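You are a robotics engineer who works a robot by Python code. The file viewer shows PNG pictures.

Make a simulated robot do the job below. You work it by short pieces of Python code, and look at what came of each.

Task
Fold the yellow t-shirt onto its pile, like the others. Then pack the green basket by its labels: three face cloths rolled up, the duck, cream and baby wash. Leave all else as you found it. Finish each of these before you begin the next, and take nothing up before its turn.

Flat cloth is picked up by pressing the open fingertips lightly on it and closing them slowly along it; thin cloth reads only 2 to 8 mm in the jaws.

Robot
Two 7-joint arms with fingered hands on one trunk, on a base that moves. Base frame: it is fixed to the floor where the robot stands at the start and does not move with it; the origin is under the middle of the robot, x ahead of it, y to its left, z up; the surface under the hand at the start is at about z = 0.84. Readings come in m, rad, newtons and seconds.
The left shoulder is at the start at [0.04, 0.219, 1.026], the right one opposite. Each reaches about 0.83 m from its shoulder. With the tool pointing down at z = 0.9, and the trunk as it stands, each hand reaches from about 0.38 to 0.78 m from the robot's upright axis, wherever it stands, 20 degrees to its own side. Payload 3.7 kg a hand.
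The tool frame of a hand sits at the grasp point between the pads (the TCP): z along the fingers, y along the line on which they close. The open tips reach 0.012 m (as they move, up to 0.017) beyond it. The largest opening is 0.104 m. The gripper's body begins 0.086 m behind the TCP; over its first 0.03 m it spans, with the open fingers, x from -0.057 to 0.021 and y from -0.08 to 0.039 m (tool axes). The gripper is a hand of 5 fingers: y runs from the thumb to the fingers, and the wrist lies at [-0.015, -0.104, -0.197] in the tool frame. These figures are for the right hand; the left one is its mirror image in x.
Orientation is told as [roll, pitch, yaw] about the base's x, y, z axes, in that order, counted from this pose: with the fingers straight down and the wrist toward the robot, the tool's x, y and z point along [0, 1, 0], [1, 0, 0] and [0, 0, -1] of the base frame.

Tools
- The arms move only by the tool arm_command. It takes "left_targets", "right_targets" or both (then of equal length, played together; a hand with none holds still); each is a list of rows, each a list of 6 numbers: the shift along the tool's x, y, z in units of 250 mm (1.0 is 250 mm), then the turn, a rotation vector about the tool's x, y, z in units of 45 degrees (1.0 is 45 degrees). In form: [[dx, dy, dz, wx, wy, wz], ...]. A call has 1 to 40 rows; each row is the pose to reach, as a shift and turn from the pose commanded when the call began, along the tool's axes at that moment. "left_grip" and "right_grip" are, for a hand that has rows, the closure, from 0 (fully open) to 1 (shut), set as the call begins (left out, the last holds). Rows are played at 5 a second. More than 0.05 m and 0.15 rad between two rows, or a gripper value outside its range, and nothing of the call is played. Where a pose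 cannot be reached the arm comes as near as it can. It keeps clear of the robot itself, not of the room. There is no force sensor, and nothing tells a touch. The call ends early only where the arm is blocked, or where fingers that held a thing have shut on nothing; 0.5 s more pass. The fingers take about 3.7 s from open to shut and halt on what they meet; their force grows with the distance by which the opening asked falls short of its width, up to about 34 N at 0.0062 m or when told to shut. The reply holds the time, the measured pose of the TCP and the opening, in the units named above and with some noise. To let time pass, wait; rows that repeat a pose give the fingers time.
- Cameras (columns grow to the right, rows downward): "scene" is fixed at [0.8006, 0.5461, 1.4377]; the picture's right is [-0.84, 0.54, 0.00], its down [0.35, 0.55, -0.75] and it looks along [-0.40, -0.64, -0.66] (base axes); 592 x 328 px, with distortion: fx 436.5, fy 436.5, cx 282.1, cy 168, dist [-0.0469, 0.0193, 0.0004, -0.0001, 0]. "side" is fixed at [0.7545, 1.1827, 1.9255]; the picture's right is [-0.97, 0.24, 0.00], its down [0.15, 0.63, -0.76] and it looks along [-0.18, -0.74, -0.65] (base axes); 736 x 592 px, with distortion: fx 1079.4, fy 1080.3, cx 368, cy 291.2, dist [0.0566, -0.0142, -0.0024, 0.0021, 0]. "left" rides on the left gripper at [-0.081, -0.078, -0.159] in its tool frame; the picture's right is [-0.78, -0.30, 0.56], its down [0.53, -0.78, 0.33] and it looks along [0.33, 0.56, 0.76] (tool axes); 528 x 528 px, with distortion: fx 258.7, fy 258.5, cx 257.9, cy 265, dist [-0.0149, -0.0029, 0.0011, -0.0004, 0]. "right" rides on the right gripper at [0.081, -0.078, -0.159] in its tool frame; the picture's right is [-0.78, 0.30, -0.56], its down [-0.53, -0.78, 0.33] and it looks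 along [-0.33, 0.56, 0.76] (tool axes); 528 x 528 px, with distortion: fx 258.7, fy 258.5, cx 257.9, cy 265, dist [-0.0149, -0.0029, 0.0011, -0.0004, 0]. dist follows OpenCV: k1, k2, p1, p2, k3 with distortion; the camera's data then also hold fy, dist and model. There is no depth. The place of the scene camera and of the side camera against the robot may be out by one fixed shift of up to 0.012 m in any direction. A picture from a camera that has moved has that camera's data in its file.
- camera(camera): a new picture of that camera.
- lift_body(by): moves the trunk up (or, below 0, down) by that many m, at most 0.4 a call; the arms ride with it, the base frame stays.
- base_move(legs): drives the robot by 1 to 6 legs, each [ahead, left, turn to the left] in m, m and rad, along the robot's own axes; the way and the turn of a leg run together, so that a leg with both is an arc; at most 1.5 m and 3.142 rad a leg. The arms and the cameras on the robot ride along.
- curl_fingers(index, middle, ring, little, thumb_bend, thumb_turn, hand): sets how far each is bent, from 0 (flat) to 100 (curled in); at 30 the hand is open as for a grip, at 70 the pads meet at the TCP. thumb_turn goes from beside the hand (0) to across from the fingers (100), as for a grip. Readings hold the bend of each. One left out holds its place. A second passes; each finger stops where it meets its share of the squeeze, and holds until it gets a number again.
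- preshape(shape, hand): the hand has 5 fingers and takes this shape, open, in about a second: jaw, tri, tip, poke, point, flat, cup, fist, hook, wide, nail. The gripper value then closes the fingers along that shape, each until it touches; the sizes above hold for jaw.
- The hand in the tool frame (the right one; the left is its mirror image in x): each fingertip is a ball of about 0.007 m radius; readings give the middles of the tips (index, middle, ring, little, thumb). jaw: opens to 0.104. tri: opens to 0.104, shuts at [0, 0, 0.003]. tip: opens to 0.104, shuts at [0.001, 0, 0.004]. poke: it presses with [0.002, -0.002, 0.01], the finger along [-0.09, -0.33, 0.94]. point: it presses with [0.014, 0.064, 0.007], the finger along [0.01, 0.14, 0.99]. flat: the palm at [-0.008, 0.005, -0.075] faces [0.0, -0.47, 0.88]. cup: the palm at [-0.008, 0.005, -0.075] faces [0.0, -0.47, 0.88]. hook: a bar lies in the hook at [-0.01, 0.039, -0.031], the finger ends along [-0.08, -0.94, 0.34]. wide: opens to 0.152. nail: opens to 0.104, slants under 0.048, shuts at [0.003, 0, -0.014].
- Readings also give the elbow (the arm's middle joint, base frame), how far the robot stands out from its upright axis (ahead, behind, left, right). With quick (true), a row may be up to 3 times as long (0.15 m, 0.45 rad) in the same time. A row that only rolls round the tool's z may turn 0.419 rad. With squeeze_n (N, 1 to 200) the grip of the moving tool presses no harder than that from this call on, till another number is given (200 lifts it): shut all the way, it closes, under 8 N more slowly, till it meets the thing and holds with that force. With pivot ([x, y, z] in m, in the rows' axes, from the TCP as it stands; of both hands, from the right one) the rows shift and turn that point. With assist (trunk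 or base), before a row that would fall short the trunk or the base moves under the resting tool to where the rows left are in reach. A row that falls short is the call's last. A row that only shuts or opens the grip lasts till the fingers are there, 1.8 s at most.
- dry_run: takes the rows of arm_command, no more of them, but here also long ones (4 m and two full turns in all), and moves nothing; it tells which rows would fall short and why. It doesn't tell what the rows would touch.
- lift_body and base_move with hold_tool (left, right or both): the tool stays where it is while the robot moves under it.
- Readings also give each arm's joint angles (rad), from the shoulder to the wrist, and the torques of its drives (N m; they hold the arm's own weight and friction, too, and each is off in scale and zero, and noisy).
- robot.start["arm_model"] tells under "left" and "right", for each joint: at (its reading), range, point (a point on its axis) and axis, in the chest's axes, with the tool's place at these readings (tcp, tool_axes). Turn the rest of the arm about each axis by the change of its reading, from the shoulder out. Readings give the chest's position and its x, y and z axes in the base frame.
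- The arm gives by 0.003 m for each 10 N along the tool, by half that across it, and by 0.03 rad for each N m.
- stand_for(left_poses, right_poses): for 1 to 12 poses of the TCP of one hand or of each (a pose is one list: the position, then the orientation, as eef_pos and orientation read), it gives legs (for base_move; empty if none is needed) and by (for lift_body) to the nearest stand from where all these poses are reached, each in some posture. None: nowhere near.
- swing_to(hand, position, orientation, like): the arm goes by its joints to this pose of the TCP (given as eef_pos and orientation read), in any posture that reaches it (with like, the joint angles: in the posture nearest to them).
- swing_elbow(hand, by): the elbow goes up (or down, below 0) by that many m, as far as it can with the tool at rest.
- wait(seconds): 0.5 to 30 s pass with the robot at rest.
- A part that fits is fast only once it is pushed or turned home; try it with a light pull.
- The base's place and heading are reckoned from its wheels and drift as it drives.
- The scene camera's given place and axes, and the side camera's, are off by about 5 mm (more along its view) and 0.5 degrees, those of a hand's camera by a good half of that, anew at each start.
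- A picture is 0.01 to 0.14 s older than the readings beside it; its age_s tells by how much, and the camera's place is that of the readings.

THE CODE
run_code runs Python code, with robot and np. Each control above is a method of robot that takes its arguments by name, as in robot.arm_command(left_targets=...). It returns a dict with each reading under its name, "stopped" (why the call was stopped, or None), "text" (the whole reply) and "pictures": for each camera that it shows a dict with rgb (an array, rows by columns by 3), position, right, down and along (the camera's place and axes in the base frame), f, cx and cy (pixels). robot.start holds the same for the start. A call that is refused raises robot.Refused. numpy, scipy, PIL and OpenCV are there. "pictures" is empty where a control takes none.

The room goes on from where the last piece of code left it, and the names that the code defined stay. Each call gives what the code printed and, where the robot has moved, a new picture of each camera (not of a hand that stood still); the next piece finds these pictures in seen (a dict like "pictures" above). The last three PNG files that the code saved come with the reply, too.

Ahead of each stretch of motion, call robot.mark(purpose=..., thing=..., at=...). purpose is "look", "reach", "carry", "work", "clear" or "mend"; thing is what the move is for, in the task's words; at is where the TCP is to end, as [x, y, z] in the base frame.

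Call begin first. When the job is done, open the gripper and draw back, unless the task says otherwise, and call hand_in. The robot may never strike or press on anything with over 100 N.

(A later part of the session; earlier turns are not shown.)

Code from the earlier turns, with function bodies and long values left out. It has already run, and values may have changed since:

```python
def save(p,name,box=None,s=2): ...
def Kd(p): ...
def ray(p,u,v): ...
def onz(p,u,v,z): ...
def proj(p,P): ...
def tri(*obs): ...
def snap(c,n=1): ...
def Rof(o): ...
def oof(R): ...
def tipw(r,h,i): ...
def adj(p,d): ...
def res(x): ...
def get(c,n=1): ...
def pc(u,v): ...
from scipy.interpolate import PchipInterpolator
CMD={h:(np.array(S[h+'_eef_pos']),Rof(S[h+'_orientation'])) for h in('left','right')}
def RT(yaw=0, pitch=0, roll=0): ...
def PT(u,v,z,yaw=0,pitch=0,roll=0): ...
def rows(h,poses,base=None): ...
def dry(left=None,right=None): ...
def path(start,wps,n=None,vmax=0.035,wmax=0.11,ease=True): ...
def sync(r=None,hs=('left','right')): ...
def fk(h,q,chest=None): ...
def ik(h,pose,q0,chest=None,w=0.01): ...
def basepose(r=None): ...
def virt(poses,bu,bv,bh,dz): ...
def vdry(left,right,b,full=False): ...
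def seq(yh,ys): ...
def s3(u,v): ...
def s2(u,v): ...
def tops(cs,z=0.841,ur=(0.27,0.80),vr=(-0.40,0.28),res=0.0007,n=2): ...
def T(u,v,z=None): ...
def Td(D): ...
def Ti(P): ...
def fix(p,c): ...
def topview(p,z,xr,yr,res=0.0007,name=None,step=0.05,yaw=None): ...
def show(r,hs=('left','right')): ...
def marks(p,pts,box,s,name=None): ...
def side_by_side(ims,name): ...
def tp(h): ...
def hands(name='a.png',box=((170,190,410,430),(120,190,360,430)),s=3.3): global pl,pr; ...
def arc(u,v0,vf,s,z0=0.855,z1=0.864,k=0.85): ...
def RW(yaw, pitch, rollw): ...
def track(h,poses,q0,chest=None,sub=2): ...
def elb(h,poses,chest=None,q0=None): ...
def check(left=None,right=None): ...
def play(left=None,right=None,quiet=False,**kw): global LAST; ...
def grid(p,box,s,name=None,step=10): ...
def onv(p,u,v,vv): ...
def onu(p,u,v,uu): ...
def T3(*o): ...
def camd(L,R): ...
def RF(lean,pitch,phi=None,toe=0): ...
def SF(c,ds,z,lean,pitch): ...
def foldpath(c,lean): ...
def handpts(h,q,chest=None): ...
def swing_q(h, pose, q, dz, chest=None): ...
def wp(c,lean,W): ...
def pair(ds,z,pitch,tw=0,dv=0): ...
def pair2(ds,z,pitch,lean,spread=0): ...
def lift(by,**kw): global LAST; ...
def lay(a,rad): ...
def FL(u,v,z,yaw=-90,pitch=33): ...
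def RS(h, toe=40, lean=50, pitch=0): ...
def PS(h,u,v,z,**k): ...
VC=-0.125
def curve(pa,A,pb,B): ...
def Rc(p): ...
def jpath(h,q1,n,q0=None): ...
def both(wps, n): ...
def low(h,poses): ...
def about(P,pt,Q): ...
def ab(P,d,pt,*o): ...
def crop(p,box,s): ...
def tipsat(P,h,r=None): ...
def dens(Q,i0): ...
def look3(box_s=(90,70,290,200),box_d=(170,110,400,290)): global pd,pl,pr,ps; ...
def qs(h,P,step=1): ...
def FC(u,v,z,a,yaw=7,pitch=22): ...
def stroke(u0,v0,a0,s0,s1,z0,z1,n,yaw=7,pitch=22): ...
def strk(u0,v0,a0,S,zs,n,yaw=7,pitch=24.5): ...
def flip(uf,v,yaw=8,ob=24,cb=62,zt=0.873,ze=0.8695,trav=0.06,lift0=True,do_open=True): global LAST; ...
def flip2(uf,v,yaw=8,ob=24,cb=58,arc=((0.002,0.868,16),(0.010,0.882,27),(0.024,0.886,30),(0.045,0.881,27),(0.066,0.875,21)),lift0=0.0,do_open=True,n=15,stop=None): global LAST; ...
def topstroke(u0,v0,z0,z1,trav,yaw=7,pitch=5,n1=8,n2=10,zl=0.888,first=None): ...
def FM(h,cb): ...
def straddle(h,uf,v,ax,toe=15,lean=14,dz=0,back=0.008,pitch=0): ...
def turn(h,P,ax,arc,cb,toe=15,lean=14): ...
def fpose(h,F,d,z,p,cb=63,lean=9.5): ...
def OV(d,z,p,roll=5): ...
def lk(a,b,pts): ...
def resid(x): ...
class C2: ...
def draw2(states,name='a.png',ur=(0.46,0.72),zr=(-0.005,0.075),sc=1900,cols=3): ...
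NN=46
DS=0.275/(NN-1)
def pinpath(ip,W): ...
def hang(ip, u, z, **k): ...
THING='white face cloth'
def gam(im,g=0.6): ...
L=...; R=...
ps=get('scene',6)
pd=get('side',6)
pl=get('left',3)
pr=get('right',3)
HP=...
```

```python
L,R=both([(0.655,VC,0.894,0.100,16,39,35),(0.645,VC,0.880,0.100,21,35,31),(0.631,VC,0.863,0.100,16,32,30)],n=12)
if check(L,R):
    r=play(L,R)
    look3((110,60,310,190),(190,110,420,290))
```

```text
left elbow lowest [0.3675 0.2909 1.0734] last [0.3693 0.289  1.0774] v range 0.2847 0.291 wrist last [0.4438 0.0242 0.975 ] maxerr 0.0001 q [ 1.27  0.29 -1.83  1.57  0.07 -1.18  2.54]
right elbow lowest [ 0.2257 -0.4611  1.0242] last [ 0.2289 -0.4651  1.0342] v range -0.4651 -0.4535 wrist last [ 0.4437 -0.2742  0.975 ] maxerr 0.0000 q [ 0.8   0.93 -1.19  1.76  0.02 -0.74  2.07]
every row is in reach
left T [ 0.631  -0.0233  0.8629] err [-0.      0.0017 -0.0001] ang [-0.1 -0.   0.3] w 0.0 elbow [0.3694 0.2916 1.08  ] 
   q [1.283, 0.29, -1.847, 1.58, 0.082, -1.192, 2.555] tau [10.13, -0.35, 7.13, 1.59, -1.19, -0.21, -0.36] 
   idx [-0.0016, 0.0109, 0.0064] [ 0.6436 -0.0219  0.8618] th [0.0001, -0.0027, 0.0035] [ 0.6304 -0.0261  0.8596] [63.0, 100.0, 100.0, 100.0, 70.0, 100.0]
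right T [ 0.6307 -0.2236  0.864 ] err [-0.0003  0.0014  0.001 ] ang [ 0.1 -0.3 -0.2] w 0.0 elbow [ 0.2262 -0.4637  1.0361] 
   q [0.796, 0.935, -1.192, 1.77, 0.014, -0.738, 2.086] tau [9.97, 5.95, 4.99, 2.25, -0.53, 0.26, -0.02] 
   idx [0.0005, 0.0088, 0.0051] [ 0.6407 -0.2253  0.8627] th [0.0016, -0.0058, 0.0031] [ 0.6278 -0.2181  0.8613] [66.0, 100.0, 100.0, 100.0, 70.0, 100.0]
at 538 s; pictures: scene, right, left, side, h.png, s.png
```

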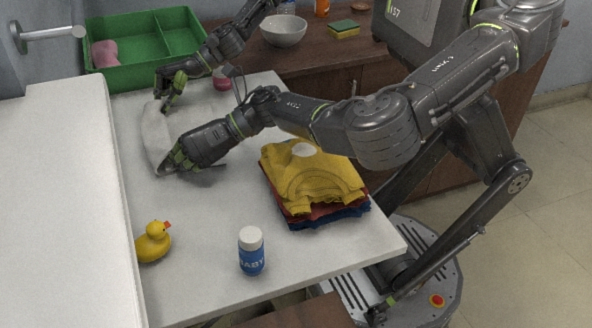

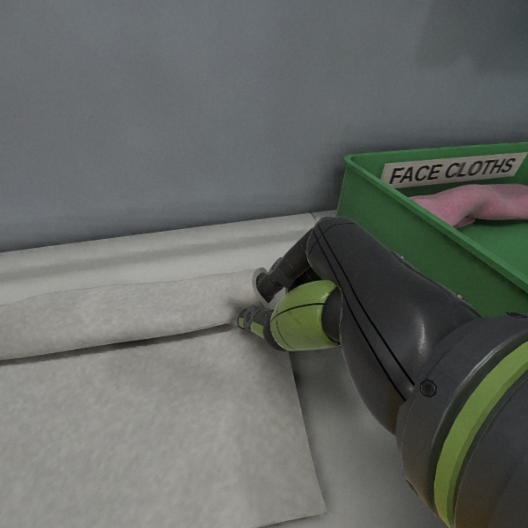

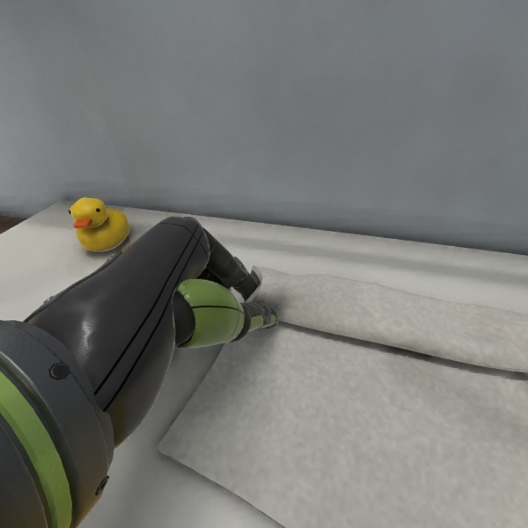

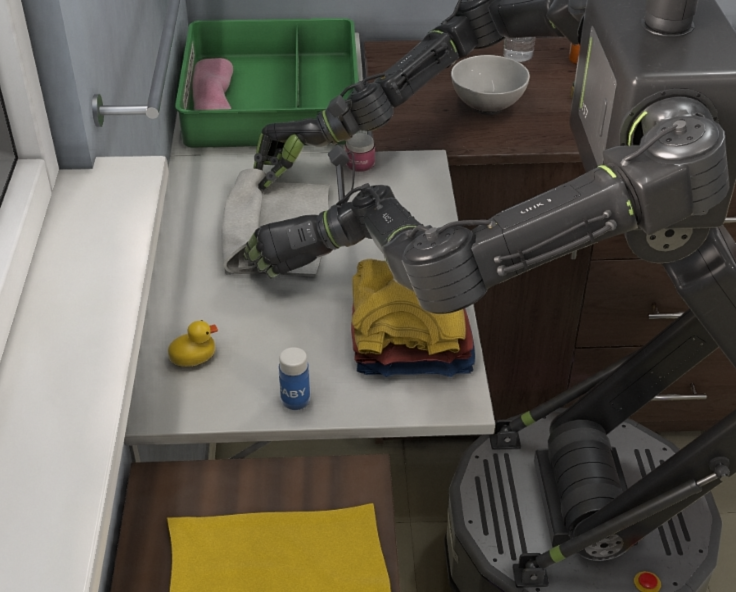

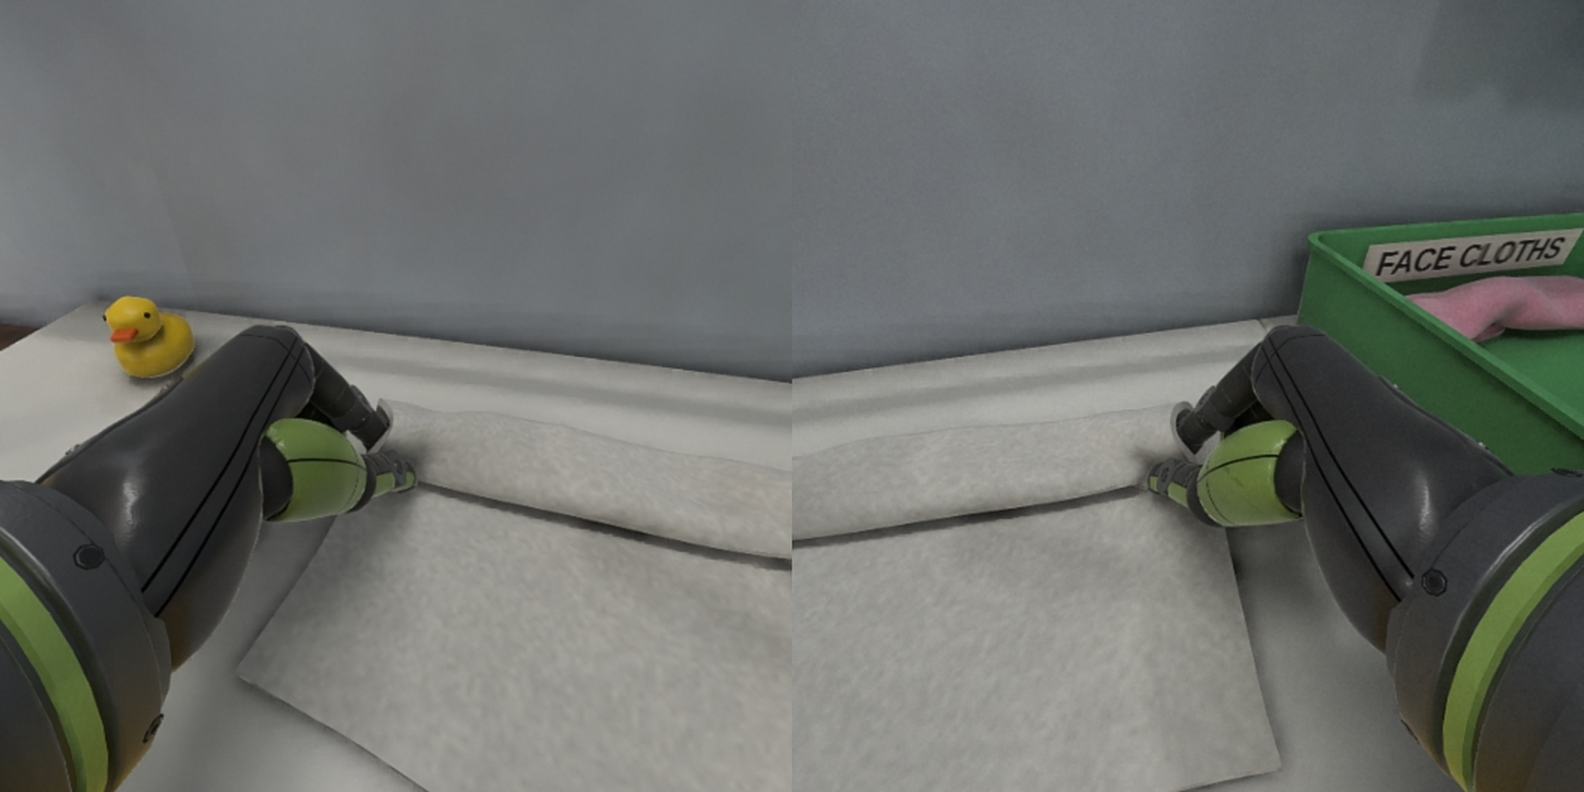

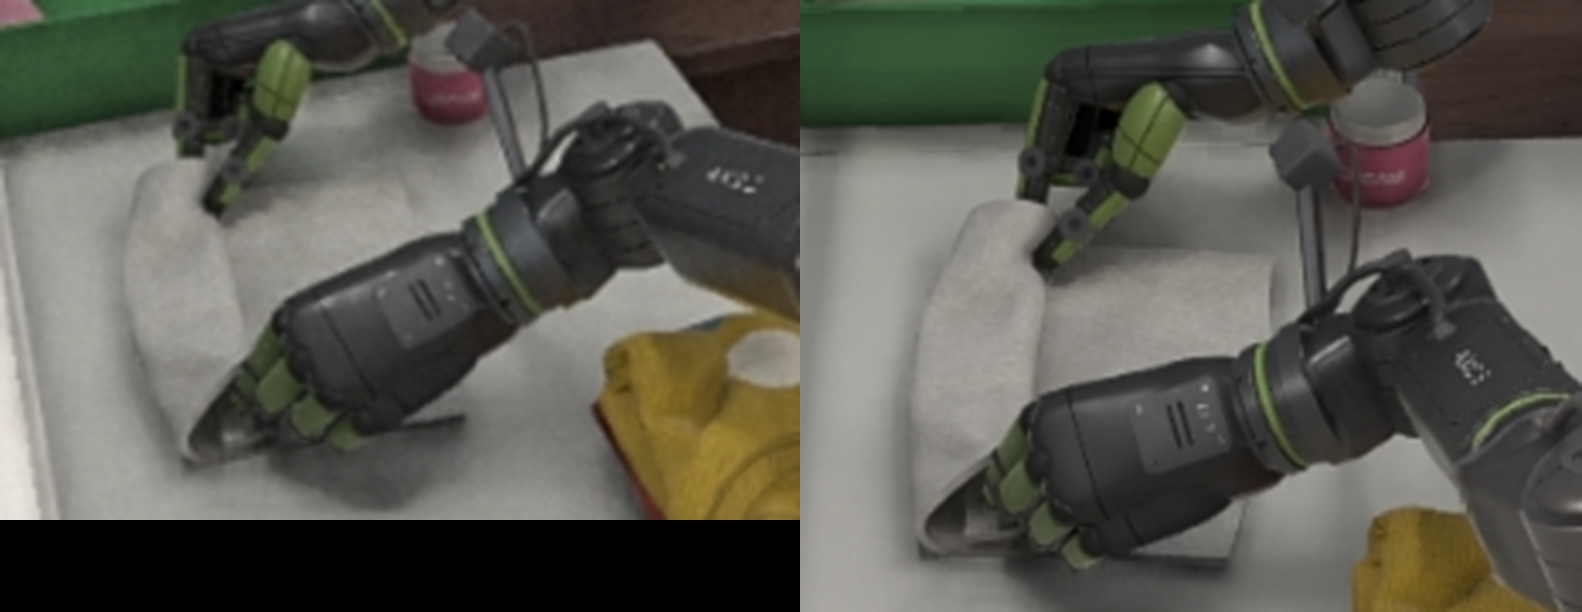

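```python
ps=get('scene',6); pd=get('side',6); pl=get('left',3); pr=get('right',3)
side_by_side([gam(grid(ps,(135,135,195,185),14),0.7),gam(grid(pd,(215,235,275,285),14),0.7)],'c.png')
side_by_side([gam(crop(pl,(200,240,320,360),7),0.8),gam(crop(pr,(210,240,330,360),7),0.8)],'a.png')
topview(pd,0.855,(0.48,0.76),(-0.30,0.06),res=0.0005,name='b.png')
```

```text
at 538 s; pictures: c.png, a.png, b.png
```

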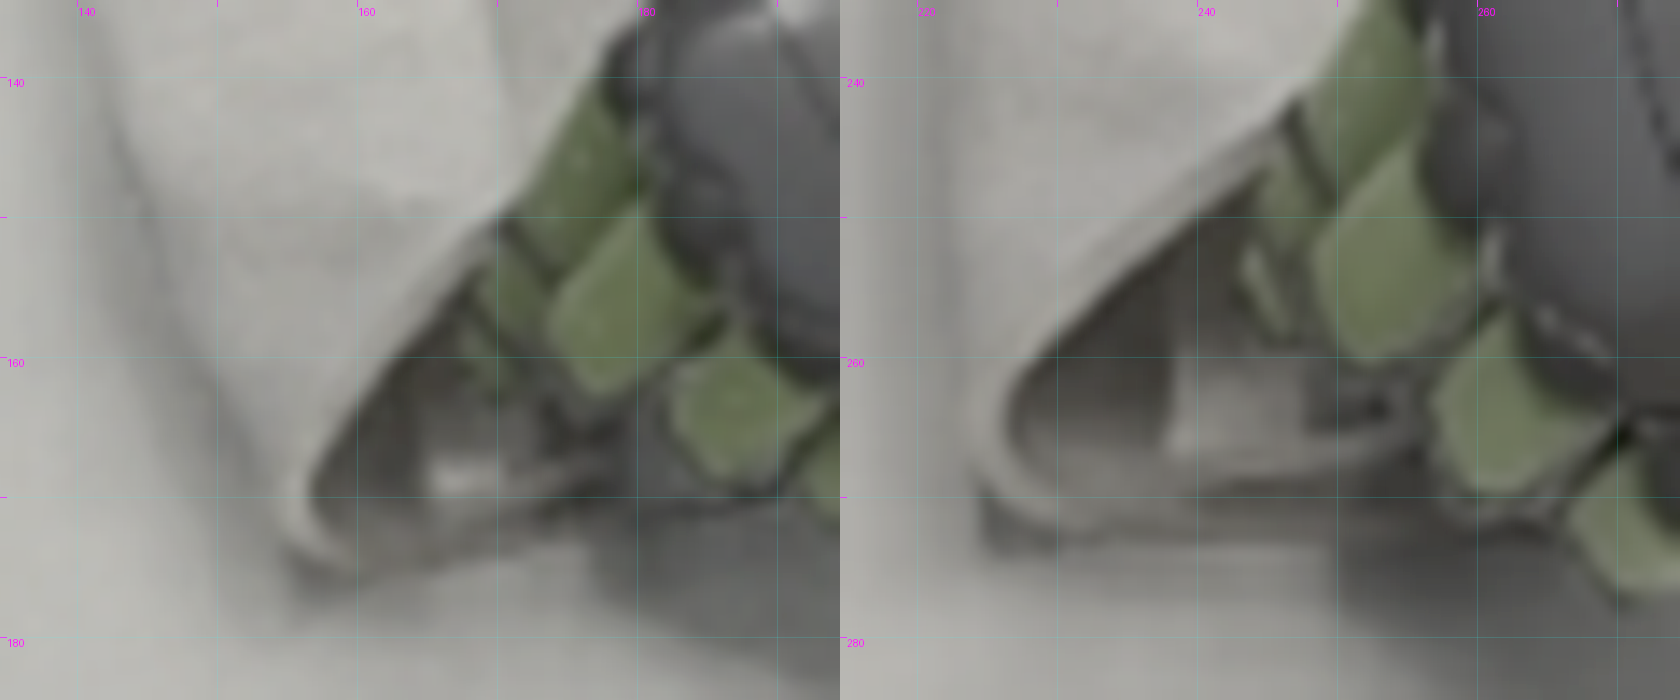

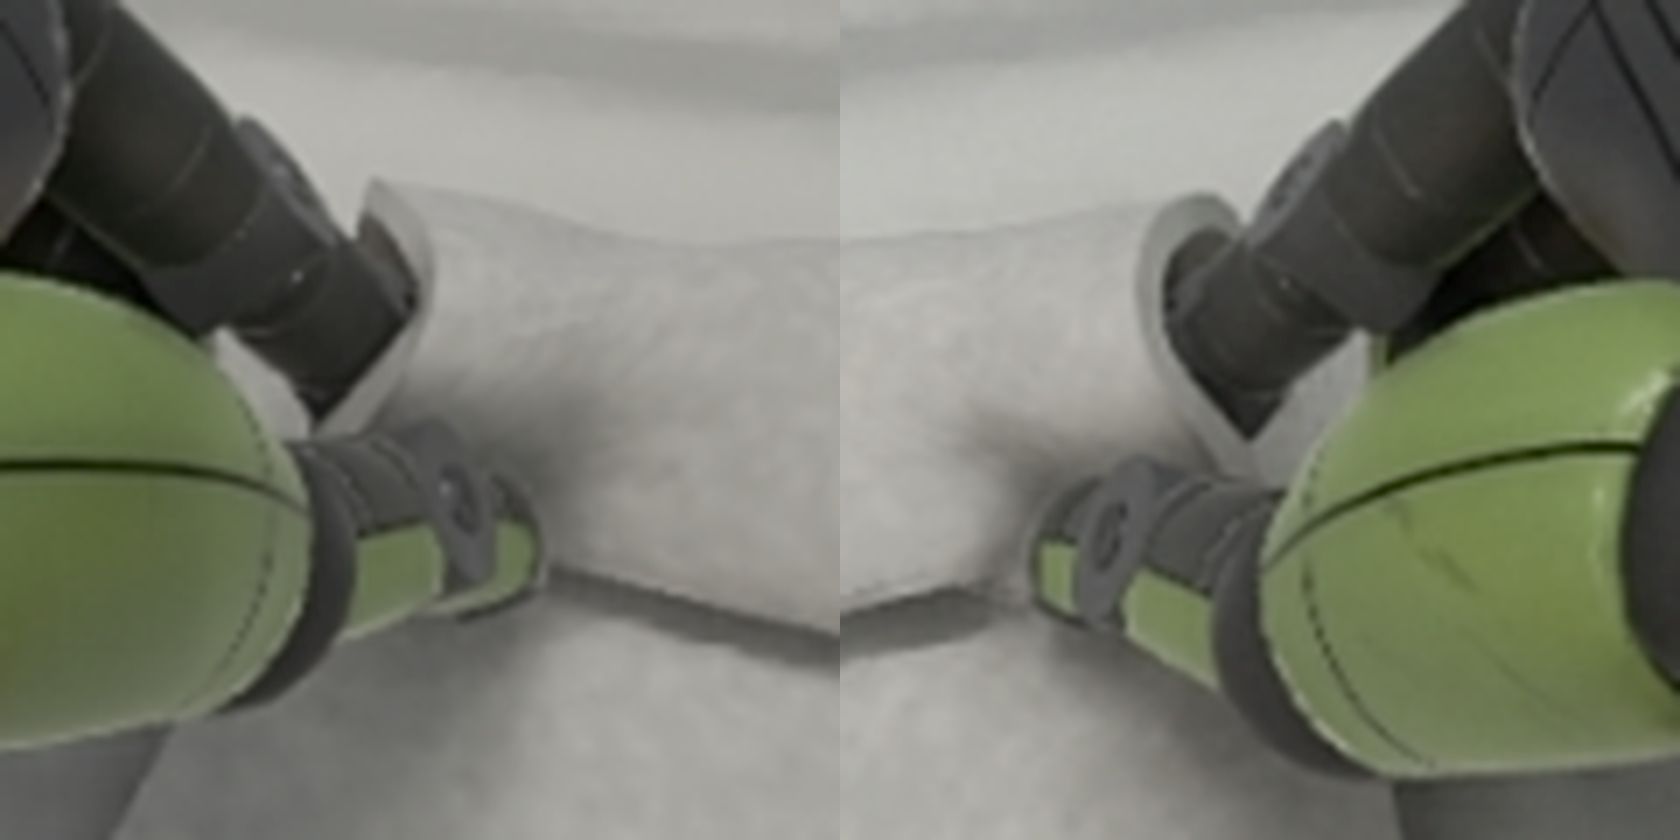

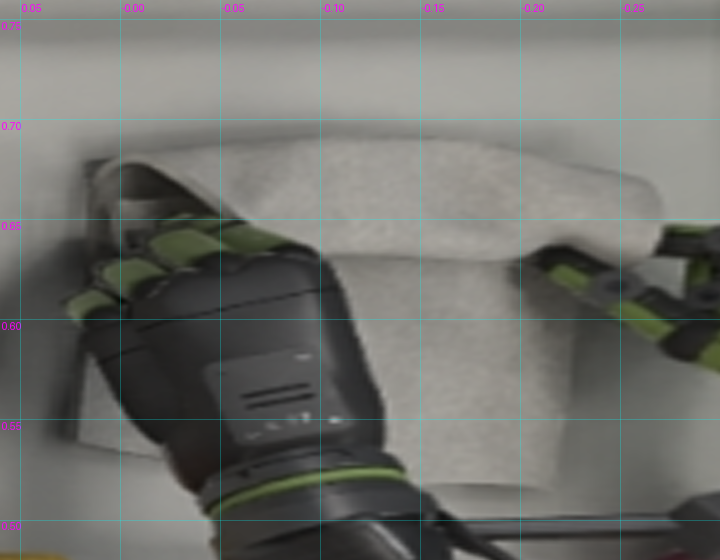

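```python
robot.mark(purpose='clear',thing=THING,at=list(map(float,T(0.632,VC+0.133,0.865))))
r=play([CMD['left']]*5,[CMD['right']]*5,quiet=True,left_grip=0.8,right_grip=0.8)
print(r['left_width'],r['right_width'])
if min(r['left_width'],r['right_width'])>0.014:
    L,R=both([(0.631,VC,0.8635,0.118,16,32,30),(0.631,VC,0.865,0.132,14,30,30)],n=6)
    r=play(L,R)
look3((110,60,310,190),(190,110,420,290))
```

```text
0.0207 0.0207
left T [0.6316 0.0086 0.8658] err [0.0006 0.0016 0.0008] ang [-0.1 -0.1  0.2] w 0.0207 elbow [0.3644 0.317  1.09  ] 
   q [1.311, 0.374, -1.833, 1.634, 0.155, -1.171, 2.487] tau [9.98, 0.52, 7.57, 1.86, -1.1, -0.13, -0.33] 
   idx [0.0, 0.0178, 0.004] [0.6483 0.0158 0.8664] th [-0.0001, -0.0174, 0.0035] [ 0.6186 -0.0018  0.8595] [61.0, 93.0, 95.0, 96.0, 61.0, 100.0]
right T [ 0.6308 -0.256   0.8656] err [-0.0002  0.001   0.0006] ang [-0.2 -0.1  0. ] w 0.0181 elbow [ 0.2214 -0.4758  1.055 ] 
   q [0.85, 0.998, -1.218, 1.754, 0.155, -0.712, 1.986] tau [11.47, 5.15, 5.73, 2.12, -0.65, 0.39, 0.03] 
   idx [-0.0008, 0.0176, 0.0051] [ 0.6476 -0.2632  0.8649] th [0.0002, -0.0177, 0.003] [ 0.6173 -0.2457  0.8596] [60.0, 93.0, 95.0, 96.0, 63.0, 100.0]
at 541 s; pictures: scene, right, left, side, h.png, s.png
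```

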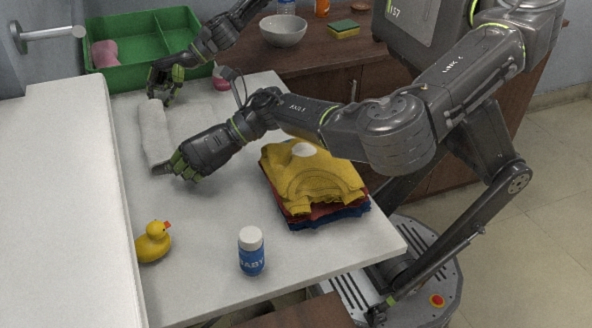

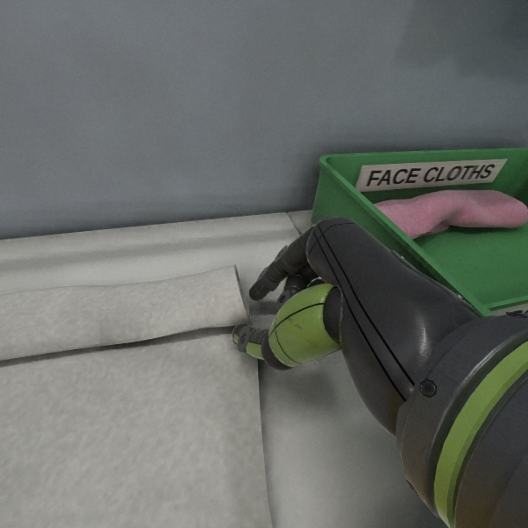

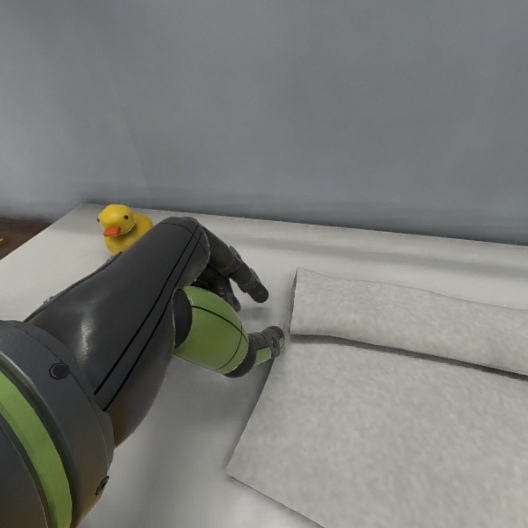

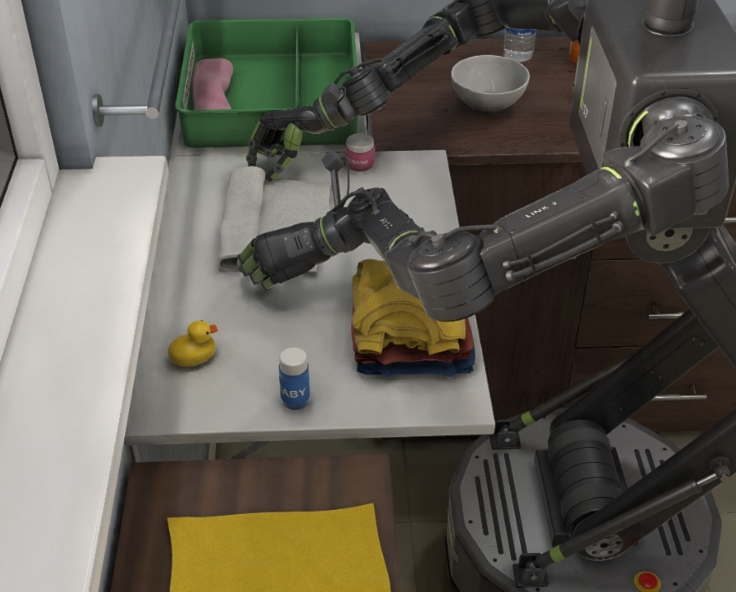

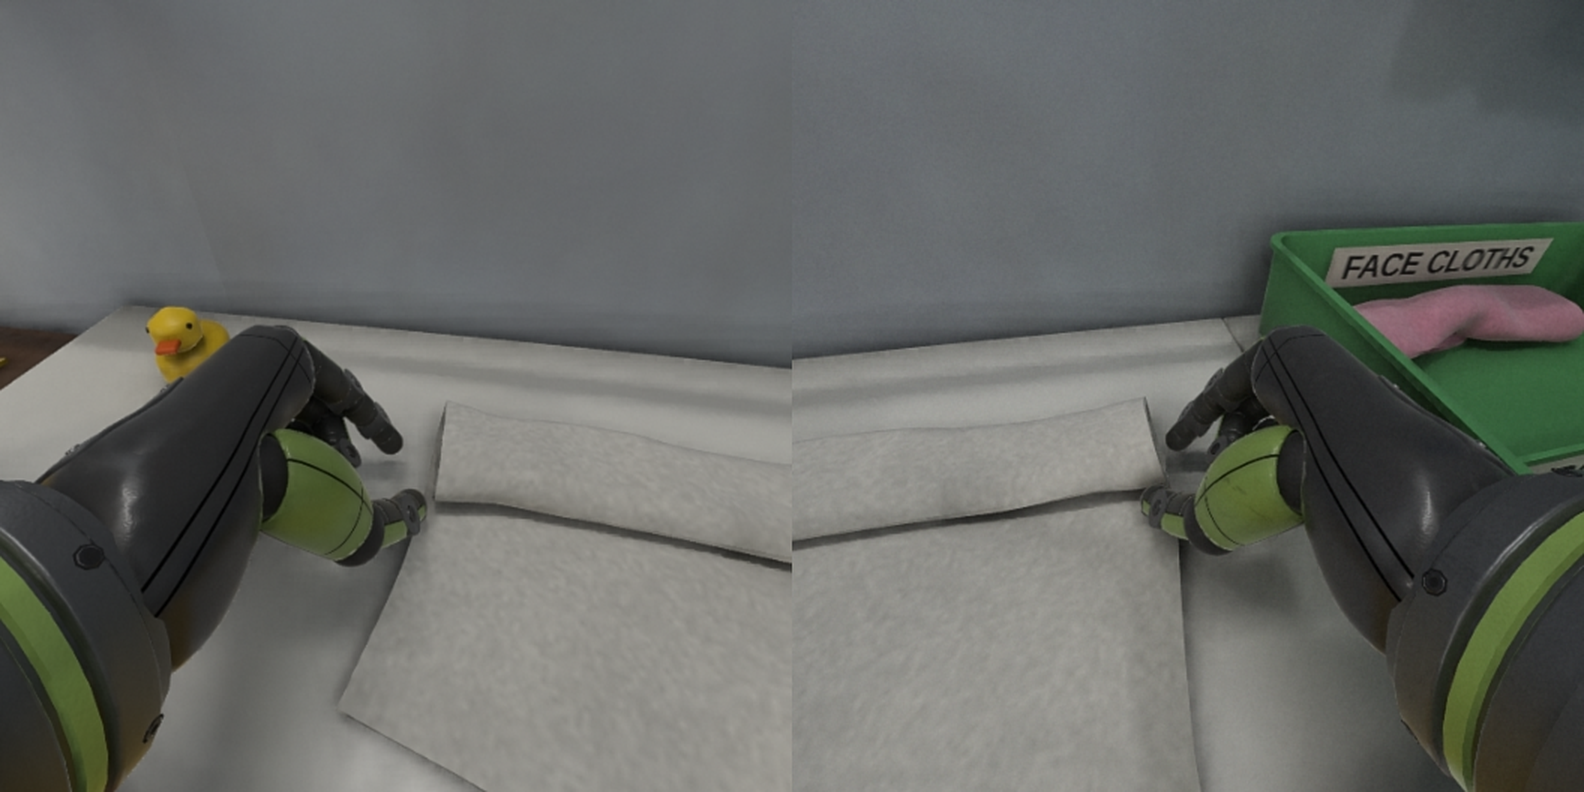

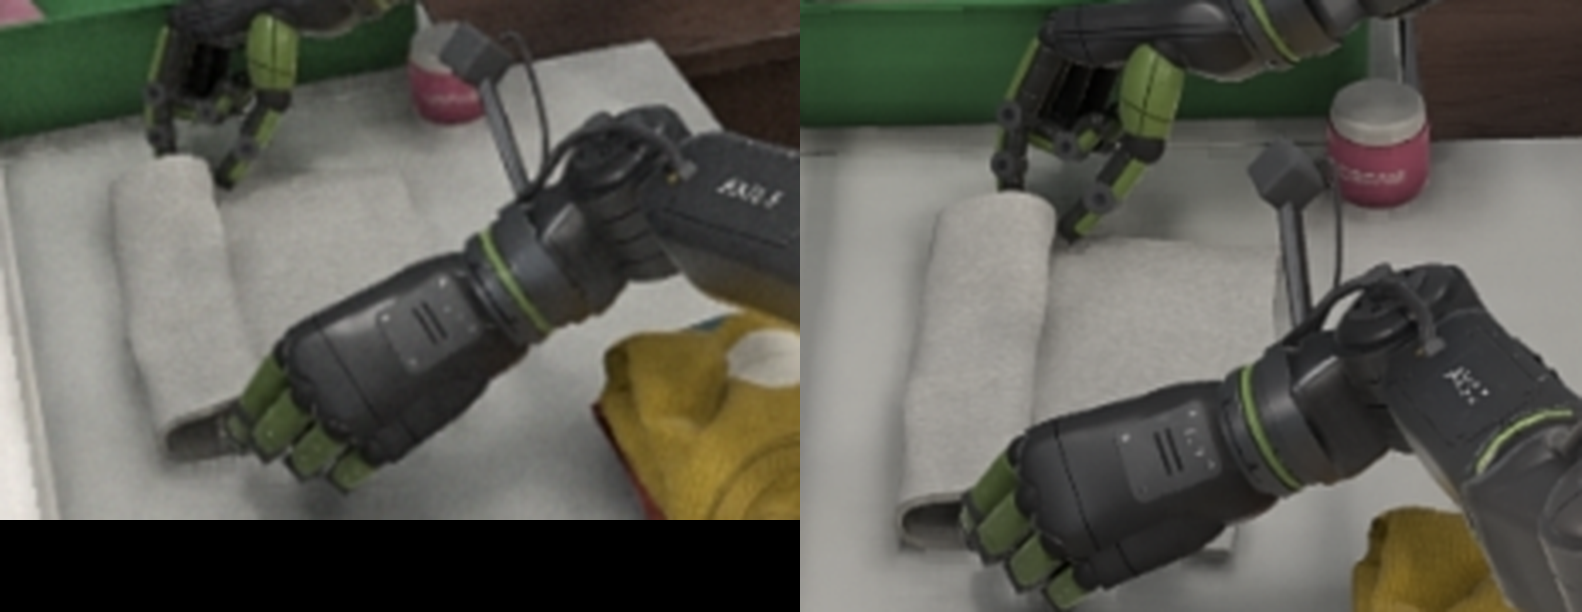

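```python
print(NN,DS)
import os; print(os.cpu_count())
try:
    import numba; print('numba')
except Exception as e: print(e)
import shutil; print(shutil.which('gcc'),shutil.which('cc'),shutil.which('g++'))
```

```text
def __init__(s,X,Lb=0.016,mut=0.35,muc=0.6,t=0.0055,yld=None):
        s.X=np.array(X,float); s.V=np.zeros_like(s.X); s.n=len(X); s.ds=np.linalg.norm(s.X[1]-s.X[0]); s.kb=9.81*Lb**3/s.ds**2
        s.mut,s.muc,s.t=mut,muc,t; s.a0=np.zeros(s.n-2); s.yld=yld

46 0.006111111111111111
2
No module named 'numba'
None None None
at 541 s; pictures: none, as the robot has not moved
```

```python
import time
t0=time.time()
ip=NN-1-6
m0=hang(ip,0.495,1.10)
m0.run(1.6,pinpath(ip,[(0.495,1.10,0),(0.505,1.067,0),(0.525,1.022,0),(0.578,0.967,0),(0.63,0.92,0),(0.668,0.892,0)]))
m0.run(1.2,pinpath(ip,[(0.668,0.892,0),(0.658,0.889,16),(0.648,0.875,21),(0.634,0.858,16)]))
sA=m0.X.copy(); m0.run(0.6)
print(time.time()-t0,m0.turning())
draw2([(sA,'held'),(m0.X,'free')],ur=(0.48,0.74))
```

```text
1.6786308288574219 360.3618798160662
at 541 s; pictures: a.png
```

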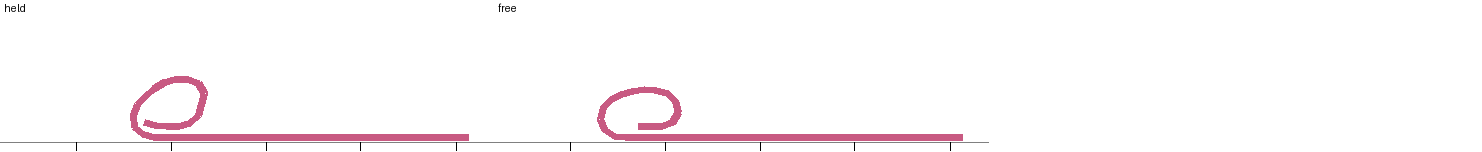

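```python
def mk(tail=0.525,un=0.633,uf=0.688,tip=0.66,hh=0.03,**k):
    b=0.00275; r1=hh/2; r2=(hh-0.0057)/2
    pts=[(tail,b),(uf-r1,b)]+[(uf-r1+r1*np.sin(a),b+r1-r1*np.cos(a)) for a in np.linspace(0.1,np.pi,20)]+[(un+r2-r2*np.sin(a),b+hh-r2+r2*np.cos(a)) for a in np.linspace(0,np.pi,20)]+[(tip+0.02,b+0.0057)]
    pts=np.array(pts); d=np.r_[0,np.cumsum(np.hypot(*np.diff(pts,axis=0).T))]; Ltot=d[-1]-0.02
    n=int(round(Ltot/0.006))+1; sx=np.linspace(0,Ltot,n)
    print('length',Ltot)
    return C2(np.c_[np.interp(sx,d,pts[:,0]),np.interp(sx,d,pts[:,1])],**k)
S=[]
for Lb in (0.013,0.016,0.019,0.022):
    m=mk(Lb=Lb,mut=0.3).run(1.0); S.append((m.X,'Lb %.3f turn %.0f'%(Lb,m.turning())))
draw2(S,ur=(0.48,0.74))
print(T3((ps,156,170),(pd,225,265)) if False else '')
ps=get('scene',6); pd=get('side',6)
side_by_side([gam(grid(ps,(135,135,195,185),14),0.7),gam(grid(pd,(210,235,270,285),14),0.7)],'c.png')
```

```text
length 0.27590144780234743
length 0.27590144780234743
length 0.27590144780234743
length 0.27590144780234743
at 541 s; pictures: a.png, c.png
```

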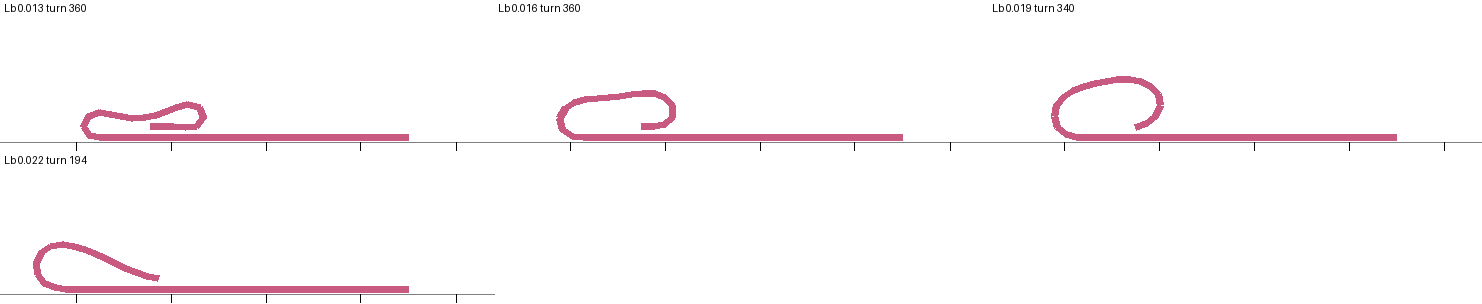

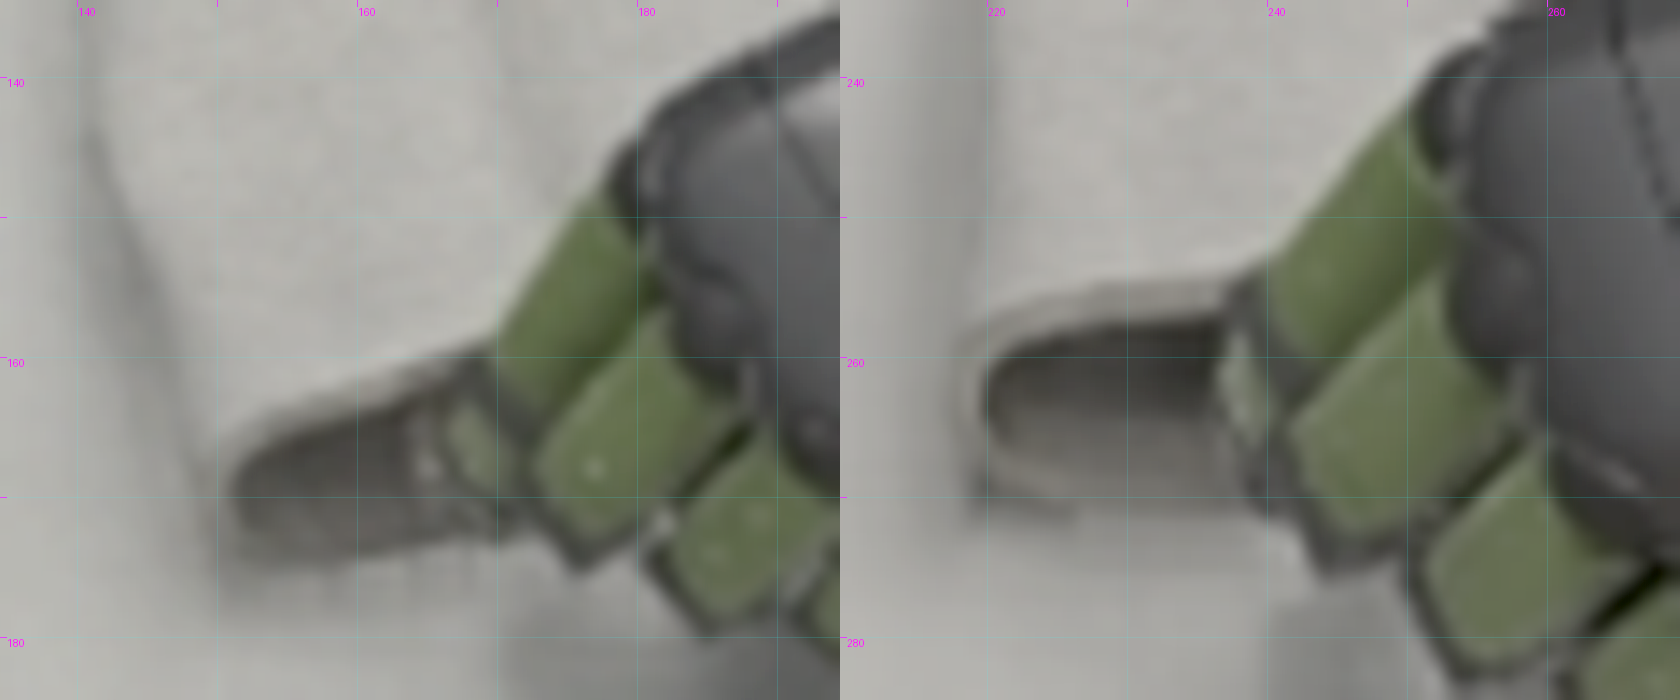

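```python
def handballs(K):
    # K: keyframes (t,u,z,pitch,yt,yf): TCP true height over the table, tips' tool y
    K=np.array(K,float); f=PchipInterpolator(K[:,0]/K[-1,0],K[:,1:]); tab=f(np.linspace(0,1,4001))
    al=np.radians(20)
    def bl(tau):
        x=min(max(tau,0),1)*4000; i=min(int(x),3999); u,z,p,yt,yf=tab[i]+(tab[i+1]-tab[i])*(x-i); a=np.radians(p)
        ey=np.array([np.cos(a),np.sin(a)]); ez=np.array([np.sin(a),-np.cos(a)]); P=np.array([u,z]); o=[]
        for y,sg in ((yt,-1),(yf,1)):
            tp=P+y*ey+0.0035*ez; d=-ez*np.cos(al)+sg*ey*np.sin(al)
            o+=[(tp,0.007),(tp+0.009*d,0.007),(tp+0.018*d,0.0075),(tp+0.027*d,0.0075)]
        return o
    return bl,K[-1,0]
def stroke(m,K,snaps=(),name=''):
    m=m.copy(); bl,Tt=handballs(K); ts=[0]+list(snaps)+[Tt]; out=[]
    for a,b in zip(ts,ts[1:]):
        m.run(b-a,balls=lambda tau,a=a,b=b: bl((a+(b-a)*tau)/Tt))
        if b<Tt: out.append((m.X.copy(),name+' t%.1f'%b,bl(b/Tt)))
    m.run(0.5); out.append((m.X.copy(),name+' '+desc(m))); return m,out
def ext(m):
    hi=m.X[:,1]>0.006
    return (m.X[hi,0].min()-0.003,m.X[hi,0].max()+0.003) if hi.any() else (0,0)
def desc(m):
    a,b=ext(m); return 'turn %.0f w %.3f tail %.3f u %.3f'%(m.turning(),b-a,a-m.X[0,0],(a+b)/2)
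mA=mk(Lb=0.0165,mut=0.3).run(1.0); print(desc(mA))
def Kf(uc,gap,p0=0,z0=0.018,arc=((0.008,0.030,14),(0.028,0.036,28),(0.050,0.032,38)),op=0.042):
    g=gap/2+0.007
    K=[(0,uc,z0+0.0,p0,-op,op),(0.6,uc,z0,p0,-g,g)]; t=0.6
    for d,z,p in arc: t+=0.3; K.append((t,uc-d,z,p,-g,g))
    d,z,p=arc[-1]
    K+=[(t+0.3,uc-d-0.016,z+0.002,p-11,-g-0.018,g+0.018),(t+0.6,uc-d-0.033,z+0.004,p-22,-0.04,0.04),(t+0.9,uc-d-0.033,z+0.04,p-25,-0.042,0.042)]
    return K
t0=time.time(); S=[]
for gap,p0,z0 in ((0.012,-15,0.024),(0.022,0,0.017),(0.03,0,0.017),(0.022,-10,0.021)):
    m,o=stroke(mA,Kf(0.664,gap,p0,z0),snaps=(0.6,1.2,1.5),name='g%.3f p%d'%(gap,p0)); S+=o
print(time.time()-t0); draw2(S,ur=(0.50,0.72),cols=4,sc=1800)
```

```text
length 0.27590144780234743
turn 360 w 0.065 tail 0.118 u 0.676
10.406607627868652
at 541 s; pictures: a.png
```

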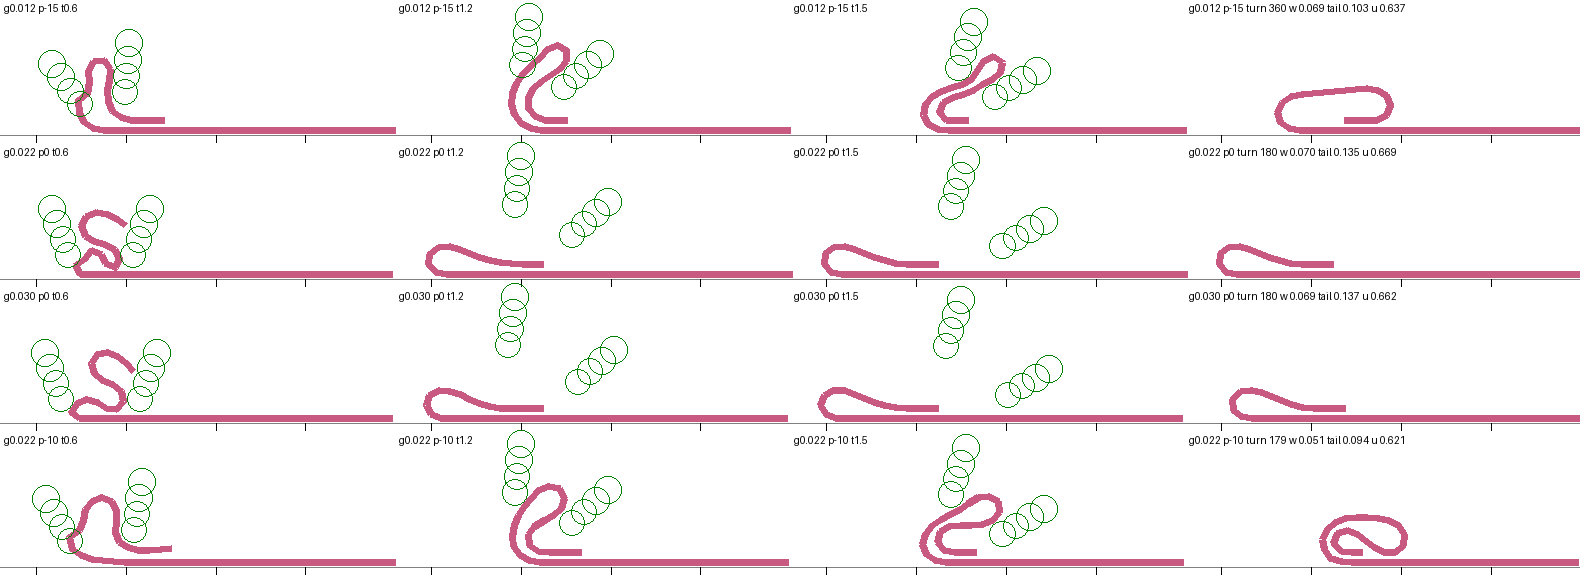

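```python
mA=mk(Lb=0.015,mut=0.3,un=0.630,uf=0.682,tip=0.662,hh=0.026).run(1.0); print(desc(mA),ext(mA),mA.X[-1])
t0=time.time(); S=[]
uc=np.mean(ext(mA))
for gap,p0,z0 in ((0.012,-15,0.024),(0.012,0,0.017),(0.022,0,0.017),(0.03,0,0.017),(0.04,0,0.017),(0.03,8,0.020)):
    m,o=stroke(mA,Kf(uc,gap,p0,z0),snaps=(0.6,1.2,1.5),name='g%.3f p%d'%(gap,p0)); S+=o
print(time.time()-t0); draw2([(mA.X,'start')]*4+S,ur=(0.50,0.72),cols=4,sc=1800)
```

```text
length 0.26734880901341407
turn 360 w 0.063 tail 0.115 u 0.671 (np.float64(0.639633815382818), np.float64(0.7026756364618684)) [0.66091513 0.0082166 ]
16.047338724136353
at 541 s; pictures: a.png
```

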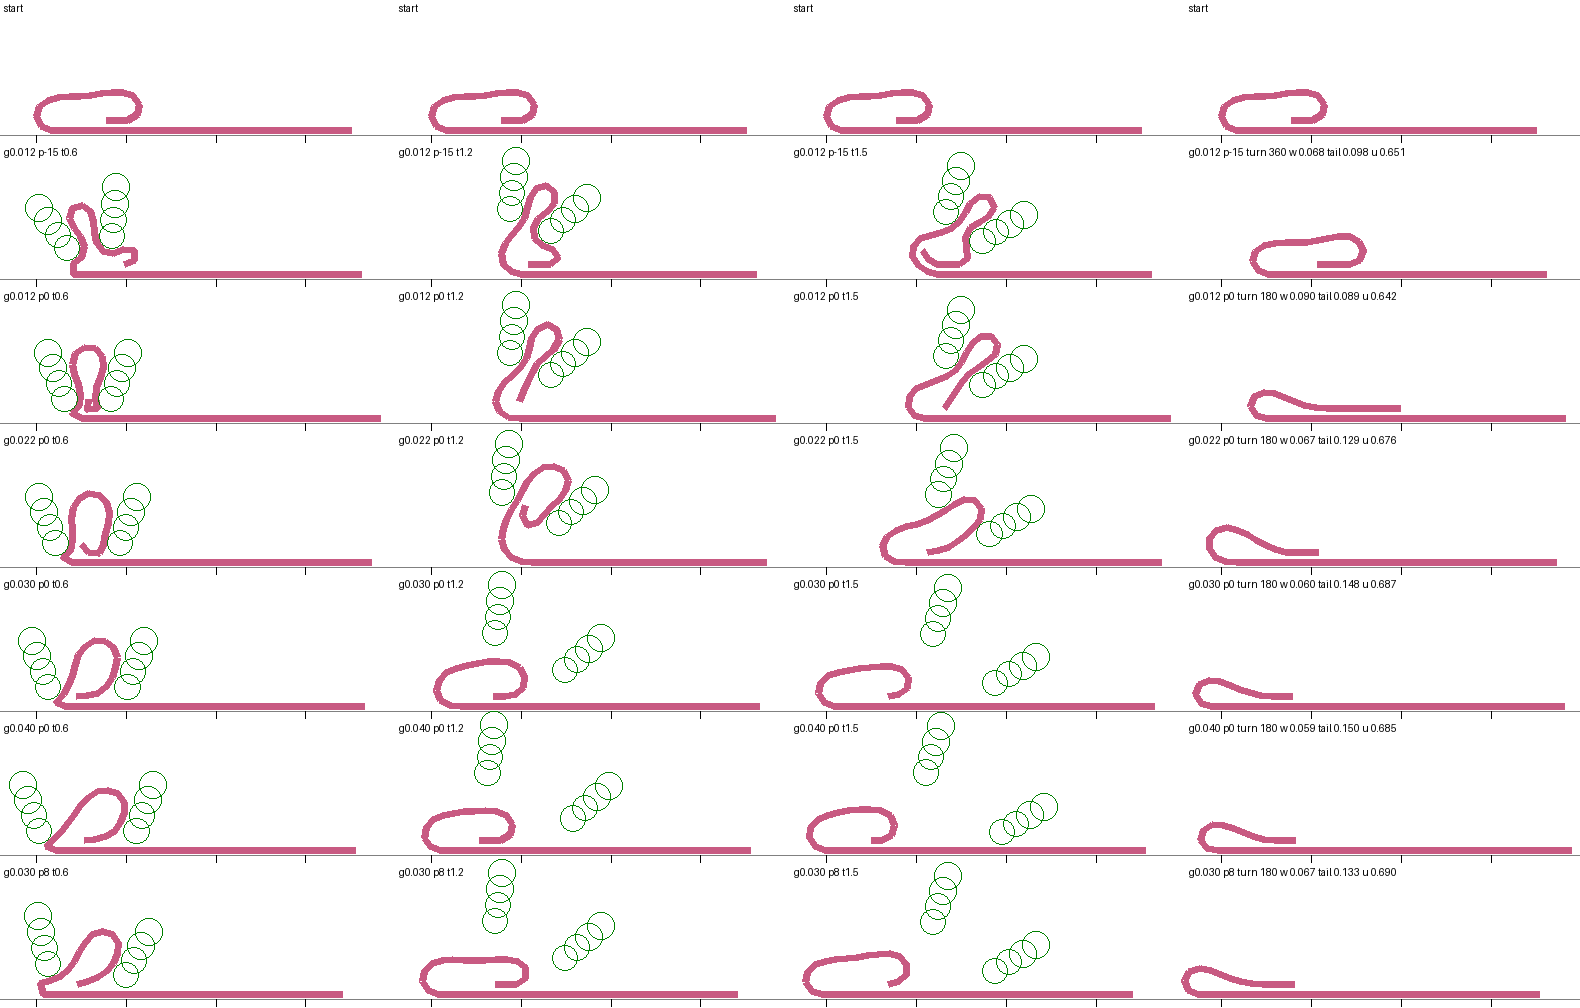

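```python
def fingerballs(K):
    # K: (t,u,z,ang): tip centre, ang = lean of the last phalanx from vertical (+: knuckle toward the wall)
    K=np.array(K,float); f=PchipInterpolator(K[:,0]/K[-1,0],K[:,1:]); tab=f(np.linspace(0,1,4001))
    def bl(tau):
        x=min(max(tau,0),1)*4000; i=min(int(x),3999); u,z,a=tab[i]+(tab[i+1]-tab[i])*(x-i); a=np.radians(a); d=np.array([np.sin(a),np.cos(a)]); tp=np.array([u,z])
        return [(tp,0.007),(tp+0.007*d,0.007),(tp+0.014*d,0.0075),(tp+0.021*d,0.0075),(tp+0.028*d,0.0075)]
    return bl,K[-1,0]
def stroke2(m,blT,snaps=(),name=''):
    m=m.copy(); bl,Tt=blT; ts=[0]+list(snaps)+[Tt]; out=[]
    for a,b in zip(ts,ts[1:]):
        m.run(b-a,balls=lambda tau,a=a,b=b: bl((a+(b-a)*tau)/Tt))
        if b<Tt: out.append((m.X.copy(),name+' t%.1f'%b,bl(b/Tt)))
    m.run(0.6); out.append((m.X.copy(),name+' '+desc(m))); return m,out
t0=time.time(); S=[]
uf=ext(mA)[1]
for zt,ang,z0 in ((0.030,0,0.012),(0.026,0,0.012),(0.023,0,0.012),(0.026,-40,0.012),(0.030,20,0.009),(0.024,-20,0.024)):
    K=[(0,uf+0.009,z0,ang),(0.3,uf-0.006,max(z0,0.017),ang),(0.6,uf-0.028,zt,ang),(1.0,uf-0.075,zt,ang),(1.4,uf-0.125,zt,ang),(1.7,uf-0.15,zt-0.004,ang),(2.0,uf-0.16,0.06,ang)]
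    m,o=stroke2(mA,fingerballs(K),snaps=(0.6,1.0,1.4),name='z%.3f a%d'%(zt,ang)); S+=o
print(time.time()-t0); draw2(S,ur=(0.50,0.72),cols=4,sc=1800)
```

```text
10.992616653442383
at 541 s; pictures: a.png
```

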